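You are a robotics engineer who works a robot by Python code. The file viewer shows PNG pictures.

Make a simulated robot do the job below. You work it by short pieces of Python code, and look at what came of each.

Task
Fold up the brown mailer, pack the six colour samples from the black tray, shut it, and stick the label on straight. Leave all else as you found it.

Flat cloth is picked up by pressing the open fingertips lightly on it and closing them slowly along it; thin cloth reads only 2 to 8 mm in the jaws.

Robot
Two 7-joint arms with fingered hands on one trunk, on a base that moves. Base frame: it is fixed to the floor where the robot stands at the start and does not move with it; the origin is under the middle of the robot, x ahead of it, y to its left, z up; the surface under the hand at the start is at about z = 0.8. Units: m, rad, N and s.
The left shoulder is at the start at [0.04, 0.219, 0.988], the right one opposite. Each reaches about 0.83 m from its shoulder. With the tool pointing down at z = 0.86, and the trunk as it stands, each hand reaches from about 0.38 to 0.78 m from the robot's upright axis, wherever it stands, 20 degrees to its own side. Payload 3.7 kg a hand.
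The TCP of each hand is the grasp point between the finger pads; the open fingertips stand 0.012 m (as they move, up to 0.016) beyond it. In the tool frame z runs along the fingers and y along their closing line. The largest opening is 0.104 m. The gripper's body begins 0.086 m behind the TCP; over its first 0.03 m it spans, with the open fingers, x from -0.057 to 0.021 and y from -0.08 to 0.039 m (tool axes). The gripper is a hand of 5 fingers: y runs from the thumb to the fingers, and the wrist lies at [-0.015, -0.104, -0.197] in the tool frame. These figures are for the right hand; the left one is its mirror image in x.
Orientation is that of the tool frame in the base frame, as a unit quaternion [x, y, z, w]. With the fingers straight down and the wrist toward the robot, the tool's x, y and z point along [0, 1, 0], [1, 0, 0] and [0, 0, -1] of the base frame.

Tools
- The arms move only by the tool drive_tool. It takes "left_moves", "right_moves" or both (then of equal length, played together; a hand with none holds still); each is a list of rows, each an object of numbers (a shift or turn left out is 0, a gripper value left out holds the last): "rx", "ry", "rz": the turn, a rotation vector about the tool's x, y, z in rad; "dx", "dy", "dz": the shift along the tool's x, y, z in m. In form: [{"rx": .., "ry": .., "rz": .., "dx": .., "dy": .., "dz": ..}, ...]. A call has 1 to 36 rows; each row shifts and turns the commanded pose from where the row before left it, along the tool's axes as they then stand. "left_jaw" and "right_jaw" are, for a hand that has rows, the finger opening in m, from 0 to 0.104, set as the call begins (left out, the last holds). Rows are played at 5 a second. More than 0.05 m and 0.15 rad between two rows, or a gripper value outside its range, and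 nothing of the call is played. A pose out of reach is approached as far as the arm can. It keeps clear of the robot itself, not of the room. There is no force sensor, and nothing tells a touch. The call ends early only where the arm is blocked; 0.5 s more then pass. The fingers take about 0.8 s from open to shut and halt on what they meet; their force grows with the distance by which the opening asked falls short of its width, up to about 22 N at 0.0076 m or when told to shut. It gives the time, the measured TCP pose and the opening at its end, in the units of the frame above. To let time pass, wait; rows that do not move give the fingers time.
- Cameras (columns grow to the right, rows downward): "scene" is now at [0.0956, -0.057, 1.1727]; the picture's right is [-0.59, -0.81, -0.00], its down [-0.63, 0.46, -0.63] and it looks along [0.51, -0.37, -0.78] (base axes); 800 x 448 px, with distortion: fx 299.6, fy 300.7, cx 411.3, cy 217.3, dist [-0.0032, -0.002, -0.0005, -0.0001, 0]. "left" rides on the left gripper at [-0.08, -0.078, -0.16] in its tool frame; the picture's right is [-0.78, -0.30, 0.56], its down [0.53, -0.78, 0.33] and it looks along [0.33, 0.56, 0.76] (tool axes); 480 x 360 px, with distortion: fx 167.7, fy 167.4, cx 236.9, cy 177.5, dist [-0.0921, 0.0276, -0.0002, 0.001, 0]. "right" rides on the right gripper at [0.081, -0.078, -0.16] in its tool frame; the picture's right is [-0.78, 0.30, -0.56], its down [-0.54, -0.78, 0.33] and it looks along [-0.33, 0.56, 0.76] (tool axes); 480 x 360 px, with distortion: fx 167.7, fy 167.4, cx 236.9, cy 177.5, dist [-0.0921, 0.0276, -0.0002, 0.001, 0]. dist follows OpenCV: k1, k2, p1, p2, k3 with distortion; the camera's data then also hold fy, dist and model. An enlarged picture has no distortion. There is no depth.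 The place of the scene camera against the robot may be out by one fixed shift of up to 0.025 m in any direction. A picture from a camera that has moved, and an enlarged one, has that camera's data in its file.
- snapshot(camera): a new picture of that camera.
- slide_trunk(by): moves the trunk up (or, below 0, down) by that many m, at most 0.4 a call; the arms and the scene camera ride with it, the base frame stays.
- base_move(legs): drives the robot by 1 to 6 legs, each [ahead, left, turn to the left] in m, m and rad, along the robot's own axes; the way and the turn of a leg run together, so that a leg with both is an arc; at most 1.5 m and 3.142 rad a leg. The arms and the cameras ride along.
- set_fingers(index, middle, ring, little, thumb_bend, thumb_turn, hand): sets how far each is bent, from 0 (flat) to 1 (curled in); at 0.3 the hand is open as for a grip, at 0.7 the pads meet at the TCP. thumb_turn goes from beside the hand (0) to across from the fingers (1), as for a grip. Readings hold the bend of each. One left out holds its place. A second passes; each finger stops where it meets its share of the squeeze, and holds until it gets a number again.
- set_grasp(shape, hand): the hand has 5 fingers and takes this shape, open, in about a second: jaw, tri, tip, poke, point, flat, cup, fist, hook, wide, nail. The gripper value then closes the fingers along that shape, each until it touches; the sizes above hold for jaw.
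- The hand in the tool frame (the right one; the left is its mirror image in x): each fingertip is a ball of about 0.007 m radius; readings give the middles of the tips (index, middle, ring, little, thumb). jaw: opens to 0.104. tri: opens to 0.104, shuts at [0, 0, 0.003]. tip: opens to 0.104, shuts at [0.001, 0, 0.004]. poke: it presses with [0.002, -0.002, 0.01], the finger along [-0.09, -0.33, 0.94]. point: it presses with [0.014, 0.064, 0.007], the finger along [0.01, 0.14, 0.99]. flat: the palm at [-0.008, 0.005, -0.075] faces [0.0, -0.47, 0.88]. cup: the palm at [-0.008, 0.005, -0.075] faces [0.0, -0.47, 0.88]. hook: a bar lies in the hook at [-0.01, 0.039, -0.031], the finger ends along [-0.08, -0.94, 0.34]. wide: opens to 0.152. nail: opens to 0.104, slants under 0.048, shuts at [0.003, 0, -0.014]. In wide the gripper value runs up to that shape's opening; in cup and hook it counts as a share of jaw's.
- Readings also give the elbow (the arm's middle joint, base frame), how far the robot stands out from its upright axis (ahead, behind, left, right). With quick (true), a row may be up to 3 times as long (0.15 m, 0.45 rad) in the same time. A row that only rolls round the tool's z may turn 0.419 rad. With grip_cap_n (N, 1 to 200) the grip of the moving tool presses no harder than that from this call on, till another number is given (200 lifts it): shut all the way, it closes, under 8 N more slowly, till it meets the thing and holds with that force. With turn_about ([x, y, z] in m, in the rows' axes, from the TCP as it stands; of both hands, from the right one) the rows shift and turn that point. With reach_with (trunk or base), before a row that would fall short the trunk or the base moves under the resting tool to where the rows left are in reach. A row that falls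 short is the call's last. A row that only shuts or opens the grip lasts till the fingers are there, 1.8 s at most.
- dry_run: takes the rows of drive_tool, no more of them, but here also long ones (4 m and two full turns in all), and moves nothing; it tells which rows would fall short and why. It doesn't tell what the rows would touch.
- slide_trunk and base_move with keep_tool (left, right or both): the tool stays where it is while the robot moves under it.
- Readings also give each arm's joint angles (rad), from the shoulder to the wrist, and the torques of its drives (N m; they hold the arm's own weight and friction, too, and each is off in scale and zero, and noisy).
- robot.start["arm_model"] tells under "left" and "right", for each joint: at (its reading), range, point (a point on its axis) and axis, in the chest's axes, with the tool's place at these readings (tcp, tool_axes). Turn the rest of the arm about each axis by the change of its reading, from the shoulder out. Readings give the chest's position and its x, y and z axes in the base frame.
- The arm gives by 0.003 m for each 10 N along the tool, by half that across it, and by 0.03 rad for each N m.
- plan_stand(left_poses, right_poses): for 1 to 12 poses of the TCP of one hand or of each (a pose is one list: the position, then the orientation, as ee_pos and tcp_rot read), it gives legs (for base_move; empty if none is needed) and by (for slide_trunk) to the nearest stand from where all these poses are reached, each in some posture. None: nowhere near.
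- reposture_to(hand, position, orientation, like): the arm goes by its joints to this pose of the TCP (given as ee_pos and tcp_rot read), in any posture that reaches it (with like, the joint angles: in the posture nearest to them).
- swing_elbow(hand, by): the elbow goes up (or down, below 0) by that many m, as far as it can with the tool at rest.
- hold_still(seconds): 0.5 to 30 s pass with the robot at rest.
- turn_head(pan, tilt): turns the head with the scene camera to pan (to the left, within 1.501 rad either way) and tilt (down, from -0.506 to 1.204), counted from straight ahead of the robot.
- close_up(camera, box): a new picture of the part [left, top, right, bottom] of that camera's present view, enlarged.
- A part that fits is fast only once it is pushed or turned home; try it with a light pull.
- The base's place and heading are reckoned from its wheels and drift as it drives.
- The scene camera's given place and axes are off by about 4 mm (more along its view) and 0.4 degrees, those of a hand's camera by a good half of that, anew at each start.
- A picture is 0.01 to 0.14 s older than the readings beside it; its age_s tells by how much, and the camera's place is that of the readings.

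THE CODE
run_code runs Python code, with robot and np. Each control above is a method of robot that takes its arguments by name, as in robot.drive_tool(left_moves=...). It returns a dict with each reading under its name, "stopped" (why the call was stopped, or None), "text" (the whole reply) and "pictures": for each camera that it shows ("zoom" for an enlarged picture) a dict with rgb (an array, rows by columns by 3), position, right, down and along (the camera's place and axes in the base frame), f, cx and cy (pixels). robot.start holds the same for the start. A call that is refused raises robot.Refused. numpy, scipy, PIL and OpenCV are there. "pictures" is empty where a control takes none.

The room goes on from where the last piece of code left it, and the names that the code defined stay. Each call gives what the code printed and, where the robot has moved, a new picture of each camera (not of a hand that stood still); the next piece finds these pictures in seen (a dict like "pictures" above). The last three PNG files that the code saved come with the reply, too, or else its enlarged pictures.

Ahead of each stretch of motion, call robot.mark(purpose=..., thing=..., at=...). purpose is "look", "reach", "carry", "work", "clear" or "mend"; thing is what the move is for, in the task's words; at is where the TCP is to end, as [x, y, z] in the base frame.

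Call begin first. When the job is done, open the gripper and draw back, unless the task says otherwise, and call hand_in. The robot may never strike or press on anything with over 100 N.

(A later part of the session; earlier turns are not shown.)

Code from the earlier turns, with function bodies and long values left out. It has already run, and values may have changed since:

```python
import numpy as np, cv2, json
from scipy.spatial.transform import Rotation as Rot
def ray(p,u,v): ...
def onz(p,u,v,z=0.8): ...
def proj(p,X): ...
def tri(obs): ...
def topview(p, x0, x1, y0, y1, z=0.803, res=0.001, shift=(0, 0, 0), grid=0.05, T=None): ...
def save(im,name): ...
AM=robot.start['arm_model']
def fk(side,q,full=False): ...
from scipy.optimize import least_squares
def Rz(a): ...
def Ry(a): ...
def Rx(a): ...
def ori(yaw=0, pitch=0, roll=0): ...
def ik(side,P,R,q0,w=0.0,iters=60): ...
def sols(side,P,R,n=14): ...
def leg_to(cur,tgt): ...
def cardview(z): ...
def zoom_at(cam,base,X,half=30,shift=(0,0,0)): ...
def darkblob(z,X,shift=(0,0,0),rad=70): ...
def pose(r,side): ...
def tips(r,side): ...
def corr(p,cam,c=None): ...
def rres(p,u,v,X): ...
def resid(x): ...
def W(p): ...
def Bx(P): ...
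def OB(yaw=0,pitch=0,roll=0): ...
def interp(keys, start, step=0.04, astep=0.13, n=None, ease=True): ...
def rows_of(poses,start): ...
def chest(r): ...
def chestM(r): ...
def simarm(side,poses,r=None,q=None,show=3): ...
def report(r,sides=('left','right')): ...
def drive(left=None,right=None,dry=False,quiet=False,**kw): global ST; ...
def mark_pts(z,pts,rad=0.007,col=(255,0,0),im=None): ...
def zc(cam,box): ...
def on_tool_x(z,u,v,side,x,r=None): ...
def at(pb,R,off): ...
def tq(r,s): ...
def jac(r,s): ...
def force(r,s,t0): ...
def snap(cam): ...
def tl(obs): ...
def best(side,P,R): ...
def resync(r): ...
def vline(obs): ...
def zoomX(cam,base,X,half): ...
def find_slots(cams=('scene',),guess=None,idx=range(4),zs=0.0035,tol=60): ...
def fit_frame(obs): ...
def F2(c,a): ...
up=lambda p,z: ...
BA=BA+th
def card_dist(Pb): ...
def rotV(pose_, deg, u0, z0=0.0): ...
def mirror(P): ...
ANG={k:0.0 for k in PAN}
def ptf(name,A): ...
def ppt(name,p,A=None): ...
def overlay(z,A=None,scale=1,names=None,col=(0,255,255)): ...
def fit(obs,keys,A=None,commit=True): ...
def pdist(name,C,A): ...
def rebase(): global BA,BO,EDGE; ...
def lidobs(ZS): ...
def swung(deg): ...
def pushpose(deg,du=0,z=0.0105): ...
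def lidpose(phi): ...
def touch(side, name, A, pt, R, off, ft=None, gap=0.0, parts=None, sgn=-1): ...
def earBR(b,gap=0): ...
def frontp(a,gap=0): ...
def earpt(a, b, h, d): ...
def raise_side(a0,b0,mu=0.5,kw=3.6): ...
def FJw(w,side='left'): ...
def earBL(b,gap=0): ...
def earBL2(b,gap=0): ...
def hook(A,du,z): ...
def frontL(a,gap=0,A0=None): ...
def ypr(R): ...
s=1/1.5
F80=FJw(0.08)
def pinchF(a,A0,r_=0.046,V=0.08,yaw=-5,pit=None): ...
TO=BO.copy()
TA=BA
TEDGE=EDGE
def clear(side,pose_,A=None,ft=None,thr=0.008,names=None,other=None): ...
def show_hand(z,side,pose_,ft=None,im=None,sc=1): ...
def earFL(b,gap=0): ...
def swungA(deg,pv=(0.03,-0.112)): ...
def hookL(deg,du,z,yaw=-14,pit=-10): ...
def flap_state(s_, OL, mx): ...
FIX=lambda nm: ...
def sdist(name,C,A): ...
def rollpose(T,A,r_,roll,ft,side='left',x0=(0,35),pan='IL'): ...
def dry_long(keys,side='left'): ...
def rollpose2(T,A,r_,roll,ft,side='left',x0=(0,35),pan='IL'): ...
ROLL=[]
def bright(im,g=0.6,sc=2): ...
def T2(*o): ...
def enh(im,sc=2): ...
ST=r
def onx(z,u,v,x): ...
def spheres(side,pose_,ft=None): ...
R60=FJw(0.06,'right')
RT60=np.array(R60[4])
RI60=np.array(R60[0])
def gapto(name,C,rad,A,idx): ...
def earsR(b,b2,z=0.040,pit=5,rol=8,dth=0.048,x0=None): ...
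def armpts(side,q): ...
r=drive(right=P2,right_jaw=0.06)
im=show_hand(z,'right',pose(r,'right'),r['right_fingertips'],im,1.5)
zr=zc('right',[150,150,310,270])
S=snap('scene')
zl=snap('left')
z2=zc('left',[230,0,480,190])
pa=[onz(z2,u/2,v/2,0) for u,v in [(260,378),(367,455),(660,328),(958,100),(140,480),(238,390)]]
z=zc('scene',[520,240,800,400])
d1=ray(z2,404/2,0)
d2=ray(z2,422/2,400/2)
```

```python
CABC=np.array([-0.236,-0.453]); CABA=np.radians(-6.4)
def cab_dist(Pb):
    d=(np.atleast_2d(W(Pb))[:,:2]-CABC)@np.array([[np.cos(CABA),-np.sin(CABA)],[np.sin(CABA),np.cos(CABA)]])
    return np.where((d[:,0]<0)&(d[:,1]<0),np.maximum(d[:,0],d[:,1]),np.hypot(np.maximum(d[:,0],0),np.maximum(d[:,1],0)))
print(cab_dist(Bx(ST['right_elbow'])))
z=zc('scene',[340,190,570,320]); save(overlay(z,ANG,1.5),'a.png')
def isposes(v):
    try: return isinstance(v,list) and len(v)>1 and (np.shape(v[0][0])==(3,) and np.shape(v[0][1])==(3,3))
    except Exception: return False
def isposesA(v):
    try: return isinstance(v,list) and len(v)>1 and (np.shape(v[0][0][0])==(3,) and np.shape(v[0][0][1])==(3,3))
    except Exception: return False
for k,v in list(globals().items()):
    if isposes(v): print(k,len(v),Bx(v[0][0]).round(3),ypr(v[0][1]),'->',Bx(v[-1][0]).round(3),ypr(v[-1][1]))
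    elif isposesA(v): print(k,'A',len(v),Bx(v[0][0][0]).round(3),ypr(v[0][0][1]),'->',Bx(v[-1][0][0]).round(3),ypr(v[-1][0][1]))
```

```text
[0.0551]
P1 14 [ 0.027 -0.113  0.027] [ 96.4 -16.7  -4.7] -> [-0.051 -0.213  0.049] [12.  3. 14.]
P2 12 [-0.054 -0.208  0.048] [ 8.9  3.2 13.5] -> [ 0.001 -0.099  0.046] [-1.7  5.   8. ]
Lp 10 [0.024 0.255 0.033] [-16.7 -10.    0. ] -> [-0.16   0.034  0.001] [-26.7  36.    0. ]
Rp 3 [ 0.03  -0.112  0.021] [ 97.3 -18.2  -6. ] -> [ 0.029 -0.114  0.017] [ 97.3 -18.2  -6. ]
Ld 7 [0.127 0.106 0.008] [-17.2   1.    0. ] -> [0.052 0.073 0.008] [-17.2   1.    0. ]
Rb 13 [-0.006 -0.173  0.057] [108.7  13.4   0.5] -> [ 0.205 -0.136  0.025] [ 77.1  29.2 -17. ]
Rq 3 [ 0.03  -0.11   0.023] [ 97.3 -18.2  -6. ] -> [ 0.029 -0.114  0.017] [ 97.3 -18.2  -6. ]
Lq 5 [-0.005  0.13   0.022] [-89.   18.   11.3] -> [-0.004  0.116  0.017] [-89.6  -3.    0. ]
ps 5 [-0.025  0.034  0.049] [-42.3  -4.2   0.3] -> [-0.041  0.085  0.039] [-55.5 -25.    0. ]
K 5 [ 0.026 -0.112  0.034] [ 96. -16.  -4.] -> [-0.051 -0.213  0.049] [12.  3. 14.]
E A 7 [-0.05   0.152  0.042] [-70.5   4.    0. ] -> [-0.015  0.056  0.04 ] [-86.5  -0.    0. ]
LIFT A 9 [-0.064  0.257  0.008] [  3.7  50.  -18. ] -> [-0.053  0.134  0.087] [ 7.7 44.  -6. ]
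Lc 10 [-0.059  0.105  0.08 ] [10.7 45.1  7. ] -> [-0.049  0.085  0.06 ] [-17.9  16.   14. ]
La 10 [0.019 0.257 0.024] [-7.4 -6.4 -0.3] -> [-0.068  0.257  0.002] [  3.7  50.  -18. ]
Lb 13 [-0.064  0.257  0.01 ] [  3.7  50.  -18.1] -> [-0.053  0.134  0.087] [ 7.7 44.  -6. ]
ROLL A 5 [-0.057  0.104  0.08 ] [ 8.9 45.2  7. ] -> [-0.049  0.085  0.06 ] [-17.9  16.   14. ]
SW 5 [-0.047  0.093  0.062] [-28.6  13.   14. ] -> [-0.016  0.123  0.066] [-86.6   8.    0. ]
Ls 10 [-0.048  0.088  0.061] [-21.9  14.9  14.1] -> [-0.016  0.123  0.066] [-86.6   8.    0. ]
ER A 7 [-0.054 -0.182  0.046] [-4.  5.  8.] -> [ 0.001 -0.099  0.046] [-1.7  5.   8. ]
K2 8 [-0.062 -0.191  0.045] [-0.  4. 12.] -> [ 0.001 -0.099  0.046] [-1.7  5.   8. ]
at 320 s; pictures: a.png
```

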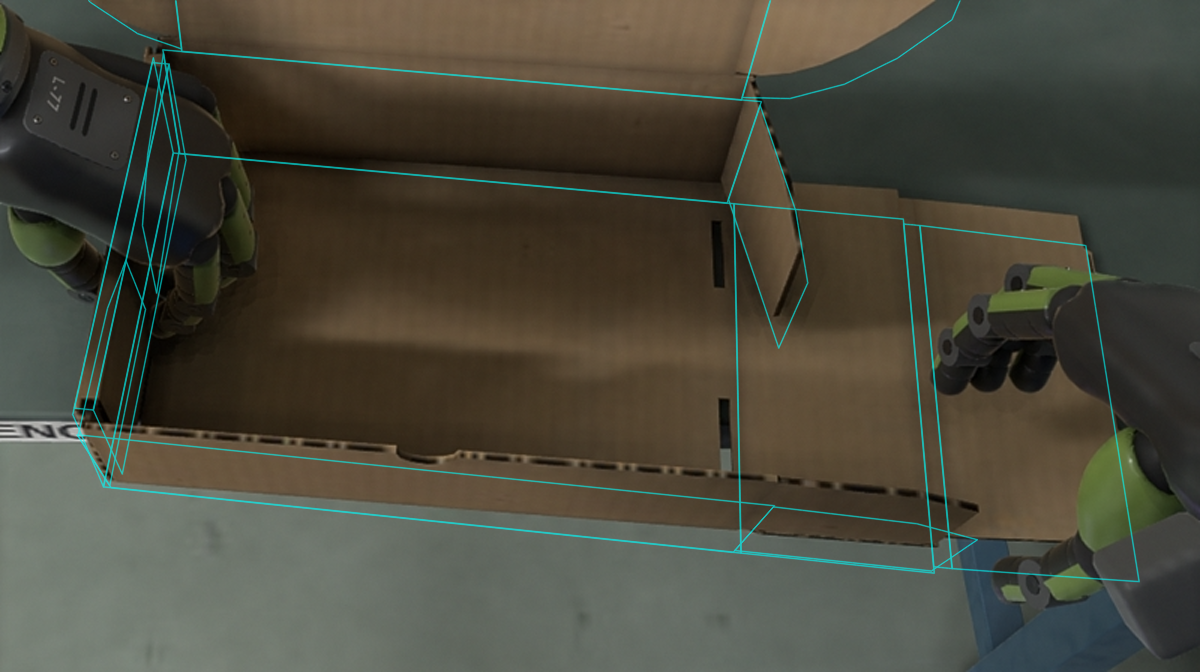

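```python
obs=[(z,718*s,254*s,'base',(0.042,-0.1194)),(z,725*s,434*s,'base',(-0.042,-0.1194)),(z,1078*s,215*s,'IR',(0.074,-0.278)),(z,107*s,483*s,'base',(-0.079,0.126)),(z,898*s,189*s,'OR',(0.079,-0.2))]
A=fit(obs,['x','y','yaw']); rebase()
save(overlay(z,ANG,1.5),'a.png')
for nm_ in ('Lb','Lc','Ls'):
    print(nm_)
    for p in globals()[nm_]: print('  ',Bx(p[0]).round(3),ypr(p[1]))
for p,A_ in ROLL: print(Bx(p[0]).round(4),ypr(p[1]),{k:round(float(A_[k])) for k in ('OL','TL','IL')}, Bx(p[0]+p[1]@np.array(F80[4])).round(4), Bx(p[0]+p[1]@np.array(F80[0])).round(4))
```

```text
{'x': 0.0068, 'y': -0.0005, 'yaw': 1.8} res mm [0.4 0.9 1.1 2.2 1.9]
frame [ 0.2172 -0.2485  0.8   ] -11.009461384823592 edge -0.047033810428916564
Lb
   [-0.062  0.26   0.01 ] [  1.9  50.  -18.1]
   [-0.062  0.261  0.029] [  1.9  50.  -19.3]
   [-0.062  0.26   0.047] [  1.9  50.  -20.4]
   [-0.062  0.255  0.065] [  1.9  50.  -21.6]
   [-0.062  0.247  0.081] [  1.9  50.  -22.7]
   [-0.062  0.236  0.096] [  1.9  50.  -23.9]
   [-0.061  0.221  0.106] [  1.9  50.  -24. ]
   [-0.06   0.203  0.112] [  1.9  49.8 -23.5]
   [-0.059  0.185  0.112] [  1.9  49.  -21.9]
   [-0.058  0.167  0.108] [  1.9  48.  -18.2]
   [-0.057  0.153  0.097] [  3.5  46.4 -13.3]
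   [-0.056  0.142  0.09 ] [ 5.1 44.8 -8.4]
   [-0.056  0.137  0.087] [ 5.9 44.  -6. ]
Lc
   [-0.063  0.107  0.08 ] [ 8.9 45.1  7. ]
   [-0.06   0.104  0.079] [ 4.6 43.7  7.7]
   [-0.058  0.101  0.078] [ 0.5 41.3  8.8]
   [-0.057  0.098  0.076] [-3.3 38.2  9.9]
   [-0.056  0.096  0.074] [-6.9 34.9 10.8]
   [-0.055  0.093  0.071] [-10.   31.   11.8]
   [-0.054  0.091  0.068] [-13.   26.9  12.7]
   [-0.054  0.089  0.065] [-15.7  22.6  13.4]
   [-0.053  0.088  0.062] [-18.4  18.2  13.8]
   [-0.053  0.087  0.06 ] [-19.7  16.   14. ]
Ls
   [-0.052  0.09   0.061] [-23.7  14.9  14.1]
   [-0.051  0.096  0.062] [-31.6  12.8  13.9]
   [-0.048  0.101  0.063] [-39.5  11.7  12.9]
   [-0.045  0.106  0.063] [-47.3  10.8  11.5]
   [-0.041  0.11   0.064] [-54.8  10.3   9.5]
   [-0.037  0.115  0.064] [-62.4   9.8   7.5]
   [-0.032  0.118  0.065] [-69.9   9.2   5.5]
   [-0.027  0.121  0.065] [-77.4   8.8   3.4]
   [-0.021  0.123  0.066] [-84.8   8.2   1.2]
   [-0.019  0.124  0.066] [-88.5   8.    0. ]
[-0.0604  0.1063  0.0804] [ 7.1 45.2  7. ] {'OL': 89, 'TL': 27, 'IL': 25} [-0.0929  0.1066  0.045 ] [-0.0236  0.1011  0.1101]
[-0.0581  0.1002  0.0777] [-0.4 40.8  9. ] {'OL': 89, 'TL': 35, 'IL': 33} [-0.0929  0.1056  0.045 ] [-0.0201  0.0896  0.1042]
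[-0.0559  0.0948  0.0731] [-8.  33.8 11. ] {'OL': 89, 'TL': 44, 'IL': 40} [-0.0934  0.1056  0.045 ] [-0.0166  0.0789  0.0946]
[-0.054   0.0903  0.0669] [-14.2  25.2  13. ] {'OL': 89, 'TL': 51, 'IL': 48} [-0.0939  0.1056  0.045 ] [-0.0135  0.0702  0.0817]
[-0.0528  0.0868  0.06  ] [-19.7  16.   14. ] {'OL': 89, 'TL': 59, 'IL': 55} [-0.0944  0.1056  0.045 ] [-0.012   0.0636  0.0676]
at 320 s; pictures: a.png
```

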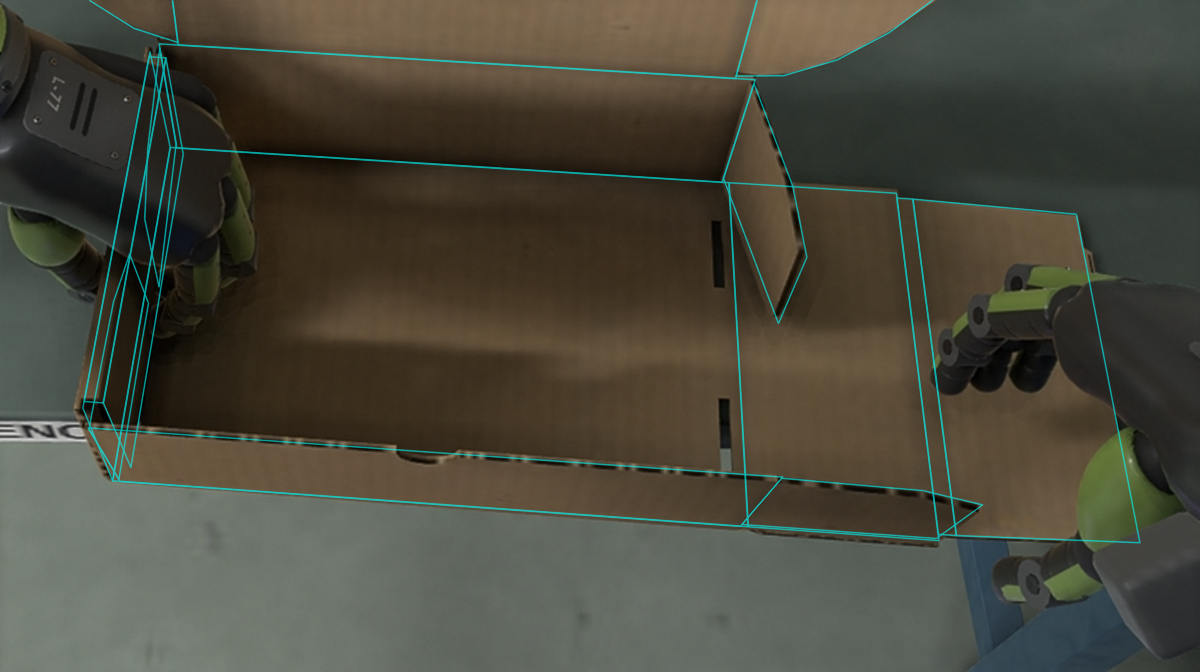

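```python
def tedge(V):  # table edge U at box V
    f=lambda U:((W((U,V,0))-TO)@Rz(TA))[0]-TEDGE
    return -f(0)/(f(1)-f(0))
print([round(tedge(V),4) for V in (-0.278,-0.256,-0.12,0,0.12)])
R50=FJw(0.05,'right'); RT50=np.array(R50[4])
# mirrored lift (thumb tip path in the box frame as it was used on the left)
LK=[((-0.064,-0.256,-0.023),(0,50,18),(0,0,0)),((-0.064,-0.257,0.012),(0,50,20),(9,4,3.5)),((-0.064,-0.248,0.0464),(0,50,22),(20,8.6,7.5)),((-0.064,-0.228,0.0738),(0,50,24),(31,13.2,11.4)),
    ((-0.064,-0.2025,0.0872),(0,50,24),(43,16.5,13.7)),((-0.063,-0.180,0.0881),(0,49,22),(56,16.2,12.5)),((-0.062,-0.1625,0.083),(0,48,18),(69,12.7,8)),((-0.061,-0.147,0.0695),(-2,46,12),(81,6.6,5.5)),((-0.060,-0.1368,0.0621),(-4,44,6),(90.5,6.6,5.5))]
AE=dict(ANG,FR=80,BR=80)
RLIFT=[]
for T,y_,a_ in LK:
    p=at(T,OB(*y_),RT50); A_=dict(AE,OR=a_[0],TR=a_[1],IR=a_[2]); RLIFT.append((p,A_))
    print(T,clear('right',p,A_,R50,thr=0.006))
```

```text
[np.float64(-0.0328), np.float64(-0.0339), np.float64(-0.0403), np.float64(-0.046), np.float64(-0.0517)]
(-0.064, -0.256, -0.023) {'table': ('tip2', 10)}
(-0.064, -0.257, 0.012) {'IR': ('th', 3)}
(-0.064, -0.248, 0.0464) {'IR': ('th', 1)}
(-0.064, -0.228, 0.0738) {'IR': ('th', 0)}
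(-0.064, -0.2025, 0.0872) {'IR': ('th', 0)}
(-0.063, -0.18, 0.0881) {'IR': ('tip4', 0)}
(-0.062, -0.1625, 0.083) {'TR': ('tip4', 1), 'IR': ('tip4', 0)}
(-0.061, -0.147, 0.0695) {'OR': ('th', 0), 'TR': ('th', 0), 'IR': ('th', 1)}
(-0.06, -0.1368, 0.0621) {'F': ('th', 3), 'FR': ('tip4', 0), 'OR': ('th', 0), 'TR': ('th', 1), 'IR': ('th', 4)}
at 320 s; pictures: none, as the robot has not moved
```

```python
def split(phi):
    TR=min(0.515*phi,90) ; return TR,phi-TR
def rollR(U,z,yaw,pitch,roll,w,gap=0.0005,OR=90):
    ft=FJw(w,'right'); T=np.array(ft[4])
    def f(x):
        TR,IR=split(x[1]); A=dict(ANG,FR=88,BR=88,OR=OR,TR=TR,IR=IR)
        p=at((U,x[0],z),OB(yaw,pitch,roll),T); C,rad,nm=spheres('right',p,ft)
        it=[i for i,n in enumerate(nm) if n in('th','tip4')]; fi=FIX(nm)
        return [1000*(gapto('OR',C,rad,A,it)-gap),1000*gapto('IR',C,rad,A,fi)]
    best_=None
    ph0=np.clip(100-1.7*pitch+ (60-1000*w)*1.2,10,175)
    o=least_squares(f,[-0.138,ph0],x_scale=[0.001,2]); x=o.x
    TR,IR=split(x[1]); A=dict(ANG,FR=88,BR=88,OR=OR,TR=TR,IR=IR); p=at((U,x[0],z),OB(yaw,pitch,roll),T)
    C,rad,nm=spheres('right',p,ft); m=[nm.index('tip%d'%i) for i in range(4)]; d,L=sdist('IR',C[m],A)
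    print('V %.4f phi %.0f cost %.2f'%(x[0],x[1],o.cost),'gaps',((d-rad[m])*1000).round(0),'r',((-L[:,1]-0.207)*1000).round(0),'U',(L[:,0]*1000).round(0),clear('right',p,A,ft,thr=0.006))
    return p,A
RROLL=[rollR(*a) for a in [(-0.058,0.060,8,47,4,0.06),(-0.050,0.060,28,46,0,0.06),(-0.038,0.060,48,40,-4,0.06),(-0.024,0.059,66,28,-5,0.06),(-0.012,0.057,80,13,-3,0.06),(-0.006,0.054,88,2,0,0.06)]]
RLOW=[rollR(*a) for a in [(-0.005,0.042,90,-2,0,0.045),(-0.004,0.028,90,-3,0,0.038),(-0.004,0.017,90,-3,0,0.036)]]
```

```text
V -0.1358 phi 13 cost 0.00 gaps [ 0. 16. 33. 51.] r [30. 25. 22. 27.] U [ -7.  -4.  -5. -11.] {'FR': ('tip4', 3), 'OR': ('tip4', 1), 'TR': ('th', 2), 'IR': ('tip0', 0)}
V -0.1358 phi 44 cost 0.00 gaps [ 0. 11. 24. 43.] r [34. 24. 14. 10.] U [-6.  2.  8.  7.] {'FR': ('tip4', 3), 'OR': ('tip4', 1), 'IR': ('tip0', 0)}
V -0.1358 phi 66 cost 0.00 gaps [ 0.  6. 15. 31.] r [43. 33. 23. 14.] U [-6.  7. 18. 22.] {'FR': ('tip4', 2), 'OR': ('tip4', 1), 'IR': ('tip0', 0)}
V -0.1358 phi 87 cost 0.00 gaps [ 0.  2.  7. 21.] r [51. 44. 36. 27.] U [-5. 11. 25. 35.] {'FR': ('tip4', 2), 'OR': ('tip4', 1), 'IR': ('tip0', 0)}
V -0.1358 phi 106 cost 0.00 gaps [ 0.  0.  4. 15.] r [58. 55. 50. 42.] U [-6. 11. 27. 40.] {'FR': ('tip4', 1), 'OR': ('tip4', 1), 'IR': ('tip1', 0)}
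V -0.1358 phi 120 cost 0.00 gaps [ 1.  0.  3. 14.] r [63. 63. 60. 54.] U [-9.  8. 25. 39.] {'FR': ('tip4', 2), 'OR': ('tip4', 1), 'TR': ('th', 4), 'IR': ('tip1', 0)}
V -0.1358 phi 141 cost 0.00 gaps [ 0.  0.  3. 12.] r [58. 58. 55. 46.] U [-11.   6.  23.  37.] {'FR': ('tip4', 1), 'OR': ('tip4', 1), 'IR': ('tip1', 0)}
V -0.1358 phi 153 cost 0.00 gaps [0. 0. 2. 9.] r [64. 64. 61. 50.] U [-10.   7.  24.  38.] {'FR': ('tip4', 1), 'BR': ('tip4', 5), 'OR': ('tip4', 1), 'TR': ('th', 6), 'IR': ('tip1', 0)}
V -0.1362 phi 159 cost 0.00 gaps [ 0. -0.  2.  8.] r [72. 72. 69. 57.] U [-10.   7.  24.  38.] {'base': ('tip1', 3), 'FR': ('tip4', 2), 'BR': ('tip4', 5), 'OR': ('th', 1), 'TR': ('th', 1), 'IR': ('tip1', 0), 'table': ('tip1', 6)}
at 320 s; pictures: none, as the robot has not moved
```

```python
x0=[-0.092,-0.179,-4]; ER=[]
for b,b2 in [(0,None),(25,None),(50,None),(72,76),(92,93),(112,112),(133,133)]:
    p,A_,x=earsR(b,b2,x0=x0); x0=[x[0],x[1],x[2] if b2 else -4]; ER.append((p,A_)); print(Bx(p[0]).round(4),ypr(p[1]),Bx(p[0]+p[1]@RT60).round(4))
TRN=[(W((-0.004,-0.165,0.046)),OB(0,6,10)),(W((-0.030,-0.230,0.046)),OB(0,18,14)),at((-0.100,-0.256,0.004),OB(0,36,16),RT50),at((-0.092,-0.256,-0.023),OB(0,50,18),RT50)]
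cur=pose(ST,'right')
SEQ=[('ears',interp([at((-0.104,-0.19,0.04),OB(4,5,10),RT60)]+[e[0] for e in ER],cur,step=0.02))]
SEQ.append(('transit',interp(TRN+[RLIFT[0][0]],SEQ[-1][1][-1],step=0.03)))
SEQ.append(('lift',interp([e[0] for e in RLIFT[1:]],SEQ[-1][1][-1],step=0.025)))
SEQ.append(('roll',interp([e[0] for e in RROLL+RLOW],SEQ[-1][1][-1],step=0.025)))
def armstat(side,P,R,q,c,Am):
    q,e,m,pts=ik(side,Am.T@(P-c),Am.T@R,q); pw=Bx(pts@Am.T+c)
    seg=np.vstack([np.linspace(pw[1],pw[3],8),np.linspace(pw[3],pw[5],8)])
    return q,e,m,pw,(cab_dist(seg)-0.06).min(),(card_dist(seg)-0.055).min()
def chest_at(x,y,h,z=None):
    c,Am=chestM(ST); x0,y0,h0=ST['robot x, y, heading']; Rr=Rz(np.degrees(h-h0))
    c2=Rr@(c-np.array([x0,y0,0]))+np.array([x,y,0]); 
    if z is not None: c2[2]=z
    return c2,Rr@Am
def trystand(dU,dV,dh,seq=None,z=None,verbose=False):
    x0,y0,h0=ST['robot x, y, heading']; d=Rz(BA)@np.array([dU,dV,0]); out=[]
    qr=np.array(ST['right_joint angles']); ql=np.array(ST['left_joint angles']); z0=chestM(ST)[0][2]; z=z or z0
    for t in np.linspace(0.1,1,10):
        c,Am=chest_at(x0+t*d[0],y0+t*d[1],h0+t*dh,z0+t*(z-z0))
        qr,*_=armstat('right',*pose(ST,'right'),qr,c,Am); ql,e,m,pw,cb,cd=armstat('left',*pose(ST,'left'),ql,c,Am)
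    out.append('L e%.3f m%.2f card%.2f'%(e,m,cd))
    for nm,ps in (seq or SEQ):
        E=[];M=[];CB=[]
        for P,R in ps:
            qr,e,m,pw,cb,cd=armstat('right',P,R,qr,c,Am); E.append(e);M.append(m);CB.append(cb)
            if verbose: print(nm,pw[3].round(3),round(cb,3),qr.round(2))
        out.append('%s e%.3f m%.2f cab%.3f'%(nm,max(E),min(M),min(CB)))
    print((dU,dV,dh),' | '.join(out))
for a in [(0,0,0),(0.03,0.1,0),(0.0,0.15,0),(0.04,0.15,0),(0.0,0.22,0),(0.04,0.22,0),(0.04,0.15,0.2),(0.04,0.22,-0.2),(0.04,0.28,-0.2),(0.08,0.2,0),(0.04,0.28,0)]: trystand(*a)
```

```text
[-0.0542 -0.1744  0.0455] [-4.  5.  8.] [-0.0917 -0.171   0.04  ]
[-0.0329 -0.1738  0.0455] [-4.  5.  8.] [-0.0704 -0.1704  0.04  ]
[-0.0139 -0.1644  0.0455] [-4.  5.  8.] [-0.0514 -0.161   0.04  ]
[-0.0018 -0.1483  0.0455] [-1.3  5.   8. ] [-0.0394 -0.1467  0.04  ]
[ 0.0037 -0.1333  0.0455] [-2.8  5.   8. ] [-0.0338 -0.1307  0.04  ]
[ 0.0038 -0.1186  0.0455] [-4.6  5.   8. ] [-0.0337 -0.1148  0.04  ]
[-0.0016 -0.0984  0.0455] [1.5 5.  8. ] [-0.0393 -0.0986  0.04  ]
(0, 0, 0) L e0.000 m0.79 card0.14 | ears e0.000 m0.05 cab-0.004 | transit e0.000 m0.15 cab-0.164 | lift e0.000 m0.16 cab-0.161 | roll e0.021 m0.00 cab-0.123
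(0.03, 0.1, 0) L e0.000 m0.72 card0.10 | ears e0.000 m0.05 cab0.027 | transit e0.000 m0.00 cab-0.118 | lift e0.000 m0.14 cab0.004 | roll e0.000 m0.15 cab-0.097
(0.0, 0.15, 0) L e0.000 m0.78 card0.10 | ears e0.000 m0.19 cab0.018 | transit e0.013 m0.00 cab-0.011 | lift e0.016 m0.00 cab-0.013 | roll e0.190 m0.00 cab-0.009
(0.04, 0.15, 0) L e0.000 m0.74 card0.09 | ears e0.000 m0.11 cab0.055 | transit e0.014 m0.00 cab0.032 | lift e0.017 m0.00 cab0.035 | roll e0.033 m0.00 cab0.039
(0.0, 0.22, 0) L e0.000 m0.59 card0.09 | ears e0.000 m0.00 cab0.038 | transit e0.062 m0.00 cab0.010 | lift e0.066 m0.00 cab0.027 | roll e0.061 m0.00 cab0.031
(0.04, 0.22, 0) L e0.000 m0.63 card0.07 | ears e0.004 m0.00 cab0.055 | transit e0.062 m0.00 cab0.037 | lift e0.066 m0.00 cab0.065 | roll e0.034 m0.00 cab0.066
(0.04, 0.15, 0.2) L e0.000 m0.61 card0.11 | ears e0.000 m0.05 cab0.151 | transit e0.026 m0.00 cab0.057 | lift e0.030 m0.00 cab0.082 | roll e0.001 m0.00 cab0.114
(0.04, 0.22, -0.2) L e0.000 m0.70 card0.05 | ears e0.000 m0.31 cab-0.040 | transit e0.000 m0.20 cab-0.084 | lift e0.000 m0.28 cab-0.013 | roll e0.000 m0.31 cab-0.069
(0.04, 0.28, -0.2) L e0.000 m0.66 card0.05 | ears e0.000 m0.00 cab-0.031 | transit e0.282 m0.00 cab-0.026 | lift e0.000 m0.37 cab0.034 | roll e0.000 m0.41 cab0.022
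(0.08, 0.2, 0) L e0.000 m0.69 card0.06 | ears e0.000 m0.10 cab0.089 | transit e0.048 m0.00 cab0.057 | lift e0.052 m0.00 cab0.082 | roll e0.015 m0.00 cab0.106
(0.04, 0.28, 0) L e0.000 m0.45 card0.07 | ears e0.105 m0.00 cab0.050 | transit e0.103 m0.00 cab0.039 | lift e0.109 m0.00 cab0.065 | roll e0.049 m0.00 cab0.068
at 320 s; pictures: none, as the robot has not moved
```

```python
def outw(R,beta): return R@Rot.from_rotvec([0,np.radians(beta),0]).as_matrix()
p_=at((0,0,0),outw(OB(0,50,18),30),RT50); print(Bx(p_[0]+p_[1]@np.array([-0.015,-0.104,-0.197])).round(3), Bx(at((0,0,0),OB(0,50,18),RT50)[0]+OB(0,50,18)@np.array([-0.015,-0.104,-0.197])).round(3))
def mkseq(beta,pit=50):
    L=[]
    for T,y_,a_ in LK:
        R=outw(OB(y_[0],y_[1]-(50-pit),y_[2]),beta); A_=dict(AE,OR=a_[0],TR=a_[1],IR=a_[2]); L.append((at(T,R,RT50),A_))
    R0=L[0][0][1]
    T=[(W((-0.004,-0.165,0.046)),OB(2,6,12)),(W((-0.030,-0.235,0.046)),outw(OB(0,16,14),beta*0.5)),at((-0.095,-0.265,0.004),outw(OB(0,pit-12,16),beta*0.9),RT50),at((-0.088,-0.265,-0.023),R0,RT50)]
    S_=[SEQ[0]]
    S_.append(('transit',interp(T+[L[0][0]],S_[-1][1][-1],step=0.03)))
    S_.append(('lift',interp([e[0] for e in L[1:]],S_[-1][1][-1],step=0.025)))
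    S_.append(('roll',interp([e[0] for e in RROLL[2:]+RLOW],S_[-1][1][-1],step=0.025)))
    return S_,L
for beta in (25,40):
    sq,L=mkseq(beta,45); print('beta',beta,ypr(L[0][0][1]))
    for a in [(0.03,0.05,0.1),(0.03,0.1,0),(0.03,0.1,0.15),(0.04,0.15,0),(0.02,0.12,0.25),(0.04,0.15,0.2),(0.0,0.15,0.3)]: trystand(*a,seq=sq)
```

```text
[-0.172 -0.123  0.014] [-0.198 -0.037  0.065]
beta 25 [21.2 54.5 34.4]
(0.03, 0.05, 0.1) L e0.000 m0.77 card0.12 | ears e0.015 m0.00 cab0.043 | transit e0.007 m0.00 cab-0.133 | lift e0.000 m0.20 cab-0.075 | roll e0.000 m0.21 cab-0.118
(0.03, 0.1, 0) L e0.000 m0.72 card0.10 | ears e0.000 m0.05 cab0.027 | transit e0.000 m0.00 cab-0.131 | lift e0.000 m0.25 cab-0.074 | roll e0.000 m0.26 cab-0.109
(0.03, 0.1, 0.15) L e0.000 m0.78 card0.11 | ears e0.000 m0.01 cab0.097 | transit e0.103 m0.00 cab0.079 | lift e0.104 m0.00 cab0.101 | roll e0.012 m0.00 cab0.093
(0.04, 0.15, 0) L e0.000 m0.74 card0.09 | ears e0.000 m0.11 cab0.055 | transit e0.139 m0.00 cab0.055 | lift e0.137 m0.00 cab0.058 | roll e0.061 m0.00 cab0.058
(0.02, 0.12, 0.25) L e0.000 m0.60 card0.12 | ears e0.000 m0.04 cab0.138 | transit e0.120 m0.00 cab0.079 | lift e0.121 m0.00 cab0.101 | roll e0.004 m0.00 cab0.125
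(0.04, 0.15, 0.2) L e0.000 m0.61 card0.11 | ears e0.000 m0.05 cab0.151 | transit e0.135 m0.00 cab0.079 | lift e0.136 m0.00 cab0.101 | roll e0.004 m0.00 cab0.125
(0.0, 0.15, 0.3) L e0.000 m0.42 card0.13 | ears e0.000 m0.10 cab0.118 | transit e0.147 m0.00 cab0.074 | lift e0.148 m0.00 cab0.101 | roll e0.008 m0.00 cab0.125
beta 40 [37.7 64.8 42. ]
(0.03, 0.05, 0.1) L e0.000 m0.77 card0.12 | ears e0.015 m0.00 cab0.043 | transit e0.002 m0.00 cab-0.131 | lift e0.000 m0.27 cab-0.085 | roll e0.000 m0.25 cab-0.116
(0.03, 0.1, 0) L e0.000 m0.72 card0.10 | ears e0.000 m0.05 cab0.027 | transit e0.000 m0.03 cab-0.122 | lift e0.000 m0.31 cab-0.084 | roll e0.000 m0.32 cab-0.112
(0.03, 0.1, 0.15) L e0.000 m0.78 card0.11 | ears e0.000 m0.01 cab0.097 | transit e0.162 m0.00 cab0.097 | lift e0.161 m0.00 cab0.121 | roll e0.022 m0.00 cab0.093
(0.04, 0.15, 0) L e0.000 m0.74 card0.09 | ears e0.000 m0.11 cab0.055 | transit e0.203 m0.00 cab0.055 | lift e0.195 m0.00 cab0.084 | roll e0.076 m0.00 cab0.057
(0.02, 0.12, 0.25) L e0.000 m0.60 card0.12 | ears e0.000 m0.04 cab0.138 | transit e0.180 m0.00 cab0.097 | lift e0.179 m0.00 cab0.121 | roll e0.038 m0.00 cab0.109
(0.04, 0.15, 0.2) L e0.000 m0.61 card0.11 | ears e0.000 m0.05 cab0.151 | transit e0.198 m0.00 cab0.097 | lift e0.195 m0.00 cab0.122 | roll e0.055 m0.00 cab0.122
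(0.0, 0.15, 0.3) L e0.000 m0.42 card0.13 | ears e0.000 m0.10 cab0.118 | transit e0.209 m0.00 cab0.097 | lift e0.208 m0.00 cab0.121 | roll e0.066 m0.00 cab0.128
at 320 s; pictures: none, as the robot has not moved
```

```python
def swivels(side,P,R,c,Am,n=40,seed=0):
    rg=np.array(AM[side]['range']); rs=np.random.RandomState(seed); out=[]
    for k in range(n):
        q0=np.array([rs.uniform(-1,1.5),rs.uniform(-0.3,1.6),rs.uniform(-2,1.5),rs.uniform(1,2.3),rs.uniform(-2,2),-rs.uniform(0.3,1.8),rs.uniform(-2,2)])
        q,e,m,pw,cb,cd=armstat(side,P,R,q0,c,Am)
        if e<1e-3 and q[5]<0: out.append((pw[3],m,cb,q))
    out.sort(key=lambda a:a[0][0]); return out
def stand(dU,dV,dh,z=None):
    x0,y0,h0=ST['robot x, y, heading']; d=Rz(BA)@np.array([dU,dV,0]); return chest_at(x0+d[0],y0+d[1],h0+dh,z)
sq,L=mkseq(0,50)
for st in [(0.03,0.12,0.15),(0.02,0.22,-0.1)]:
    c,Am=stand(*st); print('stand',st,'shoulder',Bx(c+Am@np.array(AM['right']['point'][1])).round(3))
    for nm_,p in (('lift0',L[0][0]),('lift4',L[4][0])):
        print(nm_)
        o=swivels('right',*p,c,Am)
        for e_,m,cb,q in o[::max(1,len(o)//8)]: print('   ',e_.round(3),round(m,2),round(cb,3),q.round(2))
```

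```text
stand (0.03, 0.12, 0.15) shoulder [-0.275 -0.1    0.414]
lift0
    [-0.475 -0.134  0.169] 0.32 0.021 [-0.74 -0.08  0.75  1.76  2.46 -0.69 -1.82]
    [-0.452 -0.318  0.265] 0.0 -0.087 [-1.05  0.57  0.15  1.76 -2.28 -0.77 -3.  ]
    [-0.412 -0.056  0.131] 0.11 0.058 [-0.44 -0.29  1.13  1.76  1.96 -1.01 -1.51]
    [-0.404 -0.05   0.128] 0.1 0.061 [-0.41 -0.3   1.18  1.76  1.92 -1.04 -1.49]
    [-0.397 -0.046  0.126] 0.09 0.063 [-0.38 -0.32  1.21  1.76  1.89 -1.07 -1.48]
    [-0.33  -0.016  0.113] 0.04 0.078 [-0.12 -0.37  1.53  1.76  1.66 -1.34 -1.42]
    [-0.256 -0.008  0.111] 0.06 0.082 [ 0.14 -0.34  1.84  1.76  1.46 -1.6  -1.43]
    [-0.186 -0.021  0.12 ] 0.15 0.082 [ 0.38 -0.24  2.13  1.76  1.26 -1.86 -1.48]
    [-0.159 -0.032  0.127] 0.05 0.082 [ 0.46 -0.18  2.24  1.76  1.16 -1.96 -1.52]
lift4
    [-0.518 -0.114  0.209] 0.23 0.044 [-0.91 -0.17  0.72  2.24  2.22 -0.48 -1.38]
    [-0.502 -0.082  0.193] 0.14 0.056 [-0.82 -0.26  0.81  2.24  2.04 -0.59 -1.24]
    [-0.477 -0.048  0.175] 0.04 0.068 [-0.7  -0.36  0.93  2.24  1.9  -0.74 -1.14]
    [-0.462 -0.032  0.167] 0.0 0.074 [-0.63 -0.4   1.    2.24  1.84 -0.82 -1.11]
    [-0.462 -0.032  0.167] 0.0 0.074 [-0.63 -0.4   1.    2.24  1.84 -0.82 -1.11]
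    [-0.211 -0.41   0.386] 0.11 0.089 [-0.43  1.54 -1.21  2.24 -1.44 -1.71  2.89]
    [-0.206 -0.409  0.386] 0.11 0.089 [ 0.1   1.54 -1.74  2.24 -1.43 -1.72  2.89]
    [-0.161  0.029  0.148] 0.02 0.089 [ 0.52 -0.38  2.18  2.24  1.32 -1.96 -1.1 ]
    [-0.149  0.025  0.151] 0.0 0.089 [ 0.56 -0.35  2.22  2.24  1.29 -2.01 -1.11]
    [-0.149  0.025  0.151] 0.0 0.089 [ 0.56 -0.35  2.22  2.24  1.29 -2.01 -1.11]
stand (0.02, 0.22, -0.1) shoulder [-0.339 -0.015  0.414]
lift0
    [-0.472 -0.113  0.143] 0.49 0.029 [-0.5   0.29  0.62  1.52  2.37 -0.72 -1.65]
    [-0.441 -0.073  0.119] 0.54 0.049 [-0.37  0.14  0.82  1.52  2.04 -0.89 -1.47]
    [-0.425 -0.294  0.287] 0.11 -0.065 [-0.67  1.1  -0.29  1.52 -2.01 -0.91 -2.9 ]
    [-0.417 -0.298  0.292] 0.09 -0.07 [-0.65  1.13 -0.35  1.52 -1.97 -0.94 -2.91]
    [-0.405 -0.044  0.105] 0.44 0.062 [-0.24  0.04  0.99  1.52  1.83 -1.05 -1.4 ]
    [-0.398 -0.04   0.103] 0.43 0.064 [-0.22  0.03  1.02  1.52  1.79 -1.08 -1.39]
    [-0.335 -0.014  0.097] 0.33 0.077 [-0.   -0.07  1.29  1.52  1.53 -1.33 -1.37]
    [-0.299 -0.007  0.099] 0.31 0.082 [ 0.12 -0.09  1.44  1.52  1.4  -1.46 -1.38]
    [-0.26  -0.313  0.335] 0.0 0.076 [ 0.98  1.23 -2.57  1.52 -1.32 -1.55 -2.96]
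    [-0.222 -0.013  0.119] 0.26 0.082 [ 0.39 -0.08  1.78  1.52  1.11 -1.74 -1.47]
    [-0.202 -0.019  0.128] 0.19 0.082 [ 0.47 -0.06  1.87  1.52  1.02 -1.82 -1.51]
lift4
    [-0.512 -0.092  0.159] 0.5 0.052 [-0.64  0.22  0.69  2.01  1.98 -0.54 -1.03]
    [-0.509 -0.086  0.155] 0.5 0.053 [-0.62  0.2   0.71  2.01  1.95 -0.57 -1.01]
    [-0.493 -0.28   0.328] 0.0 -0.046 [-1.14  0.99  0.33  2.01 -1.92 -0.59 -3.  ]
    [-0.484 -0.054  0.135] 0.49 0.065 [-0.52  0.09  0.8   2.01  1.8  -0.72 -0.93]
    [-0.455 -0.027  0.119] 0.4 0.076 [-0.41 -0.01  0.9   2.01  1.69 -0.87 -0.89]
    [-0.441 -0.016  0.114] 0.36 0.079 [-0.36 -0.04  0.94  2.01  1.65 -0.94 -0.89]
    [-0.435 -0.011  0.111] 0.34 0.08 [-0.34 -0.06  0.96  2.01  1.63 -0.97 -0.88]
    [-0.356  0.028  0.1  ] 0.2 0.089 [-0.08 -0.2   1.21  2.01  1.46 -1.29 -0.89]
    [-0.277  0.044  0.109] 0.14 0.089 [ 0.19 -0.26  1.46  2.01  1.3  -1.57 -0.95]
    [-0.18   0.035  0.144] 0.09 0.089 [ 0.54 -0.24  1.8   2.01  1.07 -1.91 -1.09]
    [-0.154  0.026  0.159] 0.0 0.089 [ 0.65 -0.21  1.9   2.01  0.98 -2.01 -1.15]
at 320 s; pictures: none, as the robot has not moved
```

```python
def mkears(pit,z,rol=8):
    x0=[-0.092,-0.179,-4]; E_=[]
    for b,b2 in [(0,None),(25,None),(50,None),(72,76),(92,93),(112,112),(133,133)]:
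        p,A_,x=earsR(b,b2,z=z,pit=pit,rol=rol,x0=x0); x0=[x[0],x[1],x[2] if b2 else -4]; E_.append((p,A_))
    return E_
ER20=mkears(20,0.029)
for p,A_ in ER20: print(Bx(p[0]).round(4),ypr(p[1]),Bx(p[0]+p[1]@RT60).round(4),Bx(p[0]+p[1]@RI60).round(4),clear('right',p,A_,R60,thr=0.006))
def fullseq(E_,pit,z,yl=0):
    S_=[('ears',interp([at((-0.104,-0.19,z),OB(2,pit,10),RT60)]+[e[0] for e in E_],cur,step=0.02))]
    T=[(W((-0.004,-0.165,0.044)),OB(0,pit+2,10)),(W((-0.030,-0.230,0.044)),OB(yl/2,pit+10,14)),at((-0.100,-0.256,0.004),OB(yl,40,16),RT50),at((-0.092,-0.256,-0.023),OB(yl,50,18),RT50)]
    L=[at(T_,OB(y_[0]+yl*(1-i/8),y_[1],y_[2]),RT50) for i,(T_,y_,a_) in enumerate(LK)]
    S_.append(('transit',interp(T+[L[0]],S_[-1][1][-1],step=0.03)))
    S_.append(('lift',interp(L[1:],S_[-1][1][-1],step=0.025)))
    S_.append(('roll',interp([e[0] for e in RROLL+RLOW],S_[-1][1][-1],step=0.025)))
    return S_
SQ=fullseq(ER20,20,0.029)
for dU in (0.0,0.05):
  for dV in (0.26,0.32,0.38):
    for dh in (-0.1,-0.25,-0.4): trystand(dU,dV,dh,seq=SQ)
```

```text
[-0.056  -0.1755  0.044 ] [-4. 20.  8.] [-0.0907 -0.171   0.029 ] [-0.0197 -0.1734  0.0538] {'FR': ('tip4', 0)}
[-0.0348 -0.175   0.044 ] [-4. 20.  8.] [-0.0695 -0.1704  0.029 ] [ 0.0015 -0.1728  0.0538] {'FR': ('tip4', 0)}
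[-0.0158 -0.1655  0.044 ] [-4. 20.  8.] [-0.0505 -0.161   0.029 ] [ 0.0205 -0.1634  0.0538] {'FR': ('tip4', 0)}
[-0.0035 -0.149   0.044 ] [-0.3 20.   8. ] [-0.0384 -0.1467  0.029 ] [ 0.0326 -0.1445  0.0538] {'FR': ('tip4', 0), 'BR': ('f0', 0)}
[ 0.0021 -0.1336  0.044 ] [-0.2 20.   8. ] [-0.0329 -0.1314  0.029 ] [ 0.0381 -0.129   0.0538] {'FR': ('th', 0), 'BR': ('tip0', 0)}
[ 0.004  -0.1204  0.044 ] [ 1.5 20.   8. ] [-0.031  -0.1192  0.029 ] [ 0.0399 -0.1148  0.0538] {'FR': ('th', 0), 'BR': ('tip0', 0)}
[ 0.0018 -0.1014  0.044 ] [ 8. 20.  8.] [-0.0331 -0.1042  0.029 ] [ 0.0368 -0.0917  0.0538] {'FR': ('th', 0), 'BR': ('tip0', 0)}
(0.0, 0.26, -0.1) L e0.000 m0.59 card0.08 | ears e0.057 m0.00 cab-0.059 | transit e0.088 m0.00 cab-0.036 | lift e0.092 m0.00 cab-0.031 | roll e0.232 m0.00 cab-0.015
(0.0, 0.26, -0.25) L e0.000 m0.76 card0.06 | ears e0.001 m0.00 cab-0.062 | transit e0.000 m0.06 cab-0.062 | lift e0.000 m0.42 cab-0.062 | roll e0.000 m0.45 cab-0.061
(0.0, 0.26, -0.4) L e0.000 m0.75 card0.05 | ears e0.000 m0.59 cab-0.043 | transit e0.000 m0.66 cab-0.051 | lift e0.000 m0.49 cab-0.047 | roll e0.000 m0.50 cab-0.053
(0.0, 0.32, -0.1) L e0.000 m0.40 card0.08 | ears e0.077 m0.00 cab-0.003 | transit e0.133 m0.00 cab0.002 | lift e0.137 m0.00 cab0.000 | roll e0.203 m0.00 cab0.005
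(0.0, 0.32, -0.25) L e0.000 m0.58 card0.06 | ears e0.000 m0.22 cab-0.008 | transit e0.000 m0.71 cab-0.015 | lift e0.000 m0.46 cab-0.005 | roll e0.000 m0.56 cab0.003
(0.0, 0.32, -0.4) L e0.000 m0.76 card0.04 | ears e0.000 m0.75 cab0.005 | transit e0.000 m0.43 cab0.009 | lift e0.000 m0.43 cab0.028 | roll e0.000 m0.37 cab0.055
(0.0, 0.38, -0.1) L e0.000 m0.20 card0.08 | ears e0.032 m0.00 cab0.046 | transit e0.000 m0.00 cab0.056 | lift e0.000 m0.00 cab0.048 | roll e0.000 m0.00 cab0.057
(0.0, 0.38, -0.25) L e0.000 m0.39 card0.07 | ears e0.025 m0.00 cab0.043 | transit e0.366 m0.00 cab0.069 | lift e0.342 m0.00 cab0.060 | roll e0.146 m0.00 cab0.071
(0.0, 0.38, -0.4) L e0.000 m0.57 card0.05 | ears e0.000 m0.89 cab0.049 | transit e0.000 m0.43 cab0.030 | lift e0.000 m0.42 cab0.048 | roll e0.000 m0.29 cab0.087
(0.05, 0.26, -0.1) L e0.000 m0.62 card0.05 | ears e0.004 m0.00 cab-0.050 | transit e0.086 m0.00 cab-0.035 | lift e0.091 m0.00 cab0.014 | roll e0.051 m0.00 cab0.023
(0.05, 0.26, -0.25) L e0.000 m0.72 card0.04 | ears e0.108 m0.00 cab-0.058 | transit e0.086 m0.00 cab-0.038 | lift e0.090 m0.00 cab-0.060 | roll e0.279 m0.00 cab-0.045
(0.05, 0.26, -0.4) L e0.000 m0.60 card0.02 | ears e0.000 m0.48 cab-0.048 | transit e0.000 m0.53 cab-0.050 | lift e0.000 m0.40 cab-0.045 | roll e0.000 m0.43 cab-0.052
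(0.05, 0.32, -0.1) L e0.000 m0.44 card0.05 | ears e0.146 m0.00 cab0.048 | transit e0.130 m0.00 cab0.039 | lift e0.135 m0.00 cab0.040 | roll e0.080 m0.00 cab0.042
(0.05, 0.32, -0.25) L e0.000 m0.59 card0.03 | ears e0.000 m0.55 cab-0.003 | transit e0.000 m0.60 cab-0.001 | lift e0.000 m0.50 cab-0.003 | roll e0.000 m0.53 cab-0.002
(0.05, 0.32, -0.4) L e0.000 m0.75 card0.01 | ears e0.000 m0.00 cab0.001 | transit e0.000 m0.02 cab0.002 | lift e0.000 m0.00 cab0.021 | roll e0.000 m0.21 cab0.035
(0.05, 0.38, -0.1) L e0.000 m0.24 card0.06 | ears e0.184 m0.00 cab0.089 | transit e0.179 m0.00 cab0.053 | lift e0.181 m0.00 cab0.070 | roll e0.125 m0.00 cab0.083
(0.05, 0.38, -0.25) L e0.000 m0.41 card0.04 | ears e0.000 m0.75 cab0.050 | transit e0.000 m0.69 cab0.040 | lift e0.000 m0.67 cab0.045 | roll e0.000 m0.71 cab0.056
(0.05, 0.38, -0.4) L e0.000 m0.57 card0.01 | ears e0.045 m0.00 cab0.058 | transit e0.357 m0.00 cab0.067 | lift e0.335 m0.00 cab0.070 | roll e0.140 m0.00 cab0.082
at 320 s; pictures: none, as the robot has not moved
```

```python
def swing(side,P,R,q,c,Am,ztarget,verbose=False):
    # follow the null space until the elbow height (box z) is ztarget
    cbs=[];ms=[]
    for it in range(200):
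        p,RR,pts,axs=fk(side,q,True); J=np.vstack([np.cross(axs,p-pts).T,axs.T]); nv=np.linalg.svd(J)[2][-1]
        z0=Bx(pts[3]@Am.T+c)[2]; z1=Bx(fk(side,q+0.01*nv,True)[2][3]@Am.T+c)[2]
        if abs(z0-ztarget)<0.004: break
        if (z1-z0)*(ztarget-z0)<0: nv=-nv
        q,e,m,pw,cb,cd=armstat(side,P,R,q+0.04*nv,c,Am); cbs.append(cb); ms.append(m)
        if verbose and it%6==0: print('  swing',pw[3].round(3),round(cb,3),round(m,2))
        if m<0.02: break
    return q,(min(cbs) if cbs else 9)
def trystand2(legs,zel,seq,verbose=False):
    qr=np.array(ST['right_joint angles']); ql=np.array(ST['left_joint angles']); prev=np.zeros(3); out=[]; CB=[];CD=[]
    for st in legs:
        for t in np.linspace(0.1,1,10):
            c,Am=stand(*(prev+t*(np.array(st)-prev)))
            qr,e,m,pw,cb,cd=armstat('right',*pose(ST,'right'),qr,c,Am); CB.append(cb)
            if verbose and round(t*10)%2==0: print('  base',pw[3].round(3),round(cb,3),round(m,2),qr.round(2))
            ql,e,m,pw,cb,cd=armstat('left',*pose(ST,'left'),ql,c,Am); CD.append(cd)
        prev=np.array(st)
    out.append('move cab%.3f L m%.2f card%.2f'%(min(CB[2:]),m,min(CD)))
    if zel: qr,cb=swing('right',*pose(ST,'right'),qr,c,Am,zel,verbose); out.append('swing %.3f'%cb)
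    for nm,ps in seq:
        E=[];M=[];CB=[];TK=[]
        for i,(P,R) in enumerate(ps):
            qr,e,m,pw,cb,cd=armstat('right',P,R,qr,c,Am); E.append(e);M.append(m);CB.append(cb); TK.append(np.linalg.norm((W(pw[3])-c)[:2]))
            if verbose and i%3==0: print(nm,pw[3].round(3),round(cb,3),qr.round(2))
        out.append('%s e%.3f m%.2f cab%.3f tr%.2f'%(nm,max(E),min(M),min(CB),min(TK)))
    print(legs[-1],zel,' | '.join(out))
trystand2([(0.04,0.28,0),(0.03,0.32,-0.25)],0.16,SQ,True)
```

```text
base [-0.299 -0.491  0.391] 0.027 0.13 [-0.58  1.54 -0.29  2.38  0.   -0.6   1.64]
  base [-0.261 -0.426  0.469] 0.056 0.21 [-0.37  1.81 -0.69  2.3  -0.57 -0.45  2.34]
  base [-0.276 -0.37   0.49 ] 0.059 0.2 [-0.06  1.86 -1.04  2.18 -1.06 -0.32  2.81]
  base [-0.234 -0.299  0.518] 0.104 0.0 [-0.35  1.99 -0.94  2.04 -1.58 -0.5   3.  ]
  base [-0.132 -0.203  0.517] 0.18 0.0 [-0.88  2.21 -0.83  1.86 -1.57 -0.96  3.  ]
  base [-0.138 -0.193  0.515] 0.181 0.0 [-0.95  2.27 -0.75  1.82 -1.57 -0.96  3.  ]
  base [-0.143 -0.182  0.513] 0.182 0.0 [-1.01  2.34 -0.69  1.78 -1.57 -0.96  3.  ]
  base [-0.148 -0.17   0.511] 0.183 0.0 [-1.06  2.4  -0.63  1.74 -1.57 -0.97  3.  ]
  base [-0.153 -0.158  0.507] 0.184 0.0 [-1.11  2.47 -0.59  1.69 -1.57 -0.98  3.  ]
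  base [-0.159 -0.145  0.503] 0.186 0.0 [-1.15  2.54 -0.56  1.63 -1.57 -1.    3.  ]
  swing [-0.159 -0.145  0.503] 0.186 0.0
ears [-0.184 -0.164  0.506] 0.172 [-1.1   2.45 -0.51  1.67 -1.57 -0.93  3.  ]
ears [-0.392 -0.234  0.432] -0.005 [-0.43  1.69 -0.54  1.87 -1.45 -0.4   3.  ]
ears [-0.409 -0.229  0.369] -0.002 [-0.17  1.46 -0.54  1.87 -0.63 -0.19  2.13]
ears [-0.393 -0.228  0.353] 0.0 [ 0.18  1.41 -0.86  1.9  -0.33 -0.15  1.75]
transit [-0.399 -0.227  0.352] 0.0 [ 0.07  1.41 -0.74  1.87 -0.4  -0.09  1.8 ]
transit [-0.459 -0.197  0.298] 0.02 [-0.53  1.16  0.06  1.67 -0.62  0.19  1.9 ]
transit [-0.492 -0.128  0.214] 0.011 [-0.51  0.78  0.39  1.38 -0.58  0.66  1.6 ]
transit [-0.444 -0.097  0.165] 0.042 [-0.26  0.62  0.38  1.12 -0.55  0.84  1.41]
lift [-0.451 -0.1    0.169] 0.039 [-0.29  0.64  0.38  1.17 -0.54  0.81  1.45]
lift [-0.491 -0.113  0.198] 0.031 [-0.48  0.71  0.45  1.48 -0.5   0.62  1.66]
lift [-0.523 -0.104  0.213] 0.062 [-0.63  0.7   0.45  1.8  -0.55  0.4   1.7 ]
lift [-0.534 -0.098  0.216] 0.104 [-0.68  0.69  0.31  2.   -0.73  0.07  1.57]
roll [-0.531 -0.096  0.212] 0.099 [-0.66  0.68  0.33  1.96 -0.74  0.17  1.55]
roll [-0.496 -0.121  0.21 ] 0.067 [-0.52  0.76  0.33  1.74 -0.71  0.65  1.47]
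roll [-0.443 -0.163  0.228] 0.044 [-0.29  0.92  0.16  1.54 -0.72  0.98  1.42]
roll [-0.382 -0.189  0.249] 0.042 [ 0.05  1.02 -0.14  1.4  -0.86  1.23  1.43]
roll [-0.327 -0.193  0.26 ] 0.063 [ 0.39  1.01 -0.41  1.35 -1.13  1.42  1.51]
roll [-0.285 -0.187  0.264] 0.098 [ 0.61  0.95 -0.62  1.37 -1.42  1.55  1.57]
(0.03, 0.32, -0.25) 0.16 move cab0.025 L m0.59 card0.04 | swing 0.186 | ears e0.169 m0.00 cab-0.006 tr0.50 | transit e0.000 m0.62 cab0.000 tr0.41 | lift e0.000 m0.47 cab0.030 tr0.41 | roll e0.000 m0.46 cab0.040 tr0.43
at 320 s; pictures: none, as the robot has not moved
```

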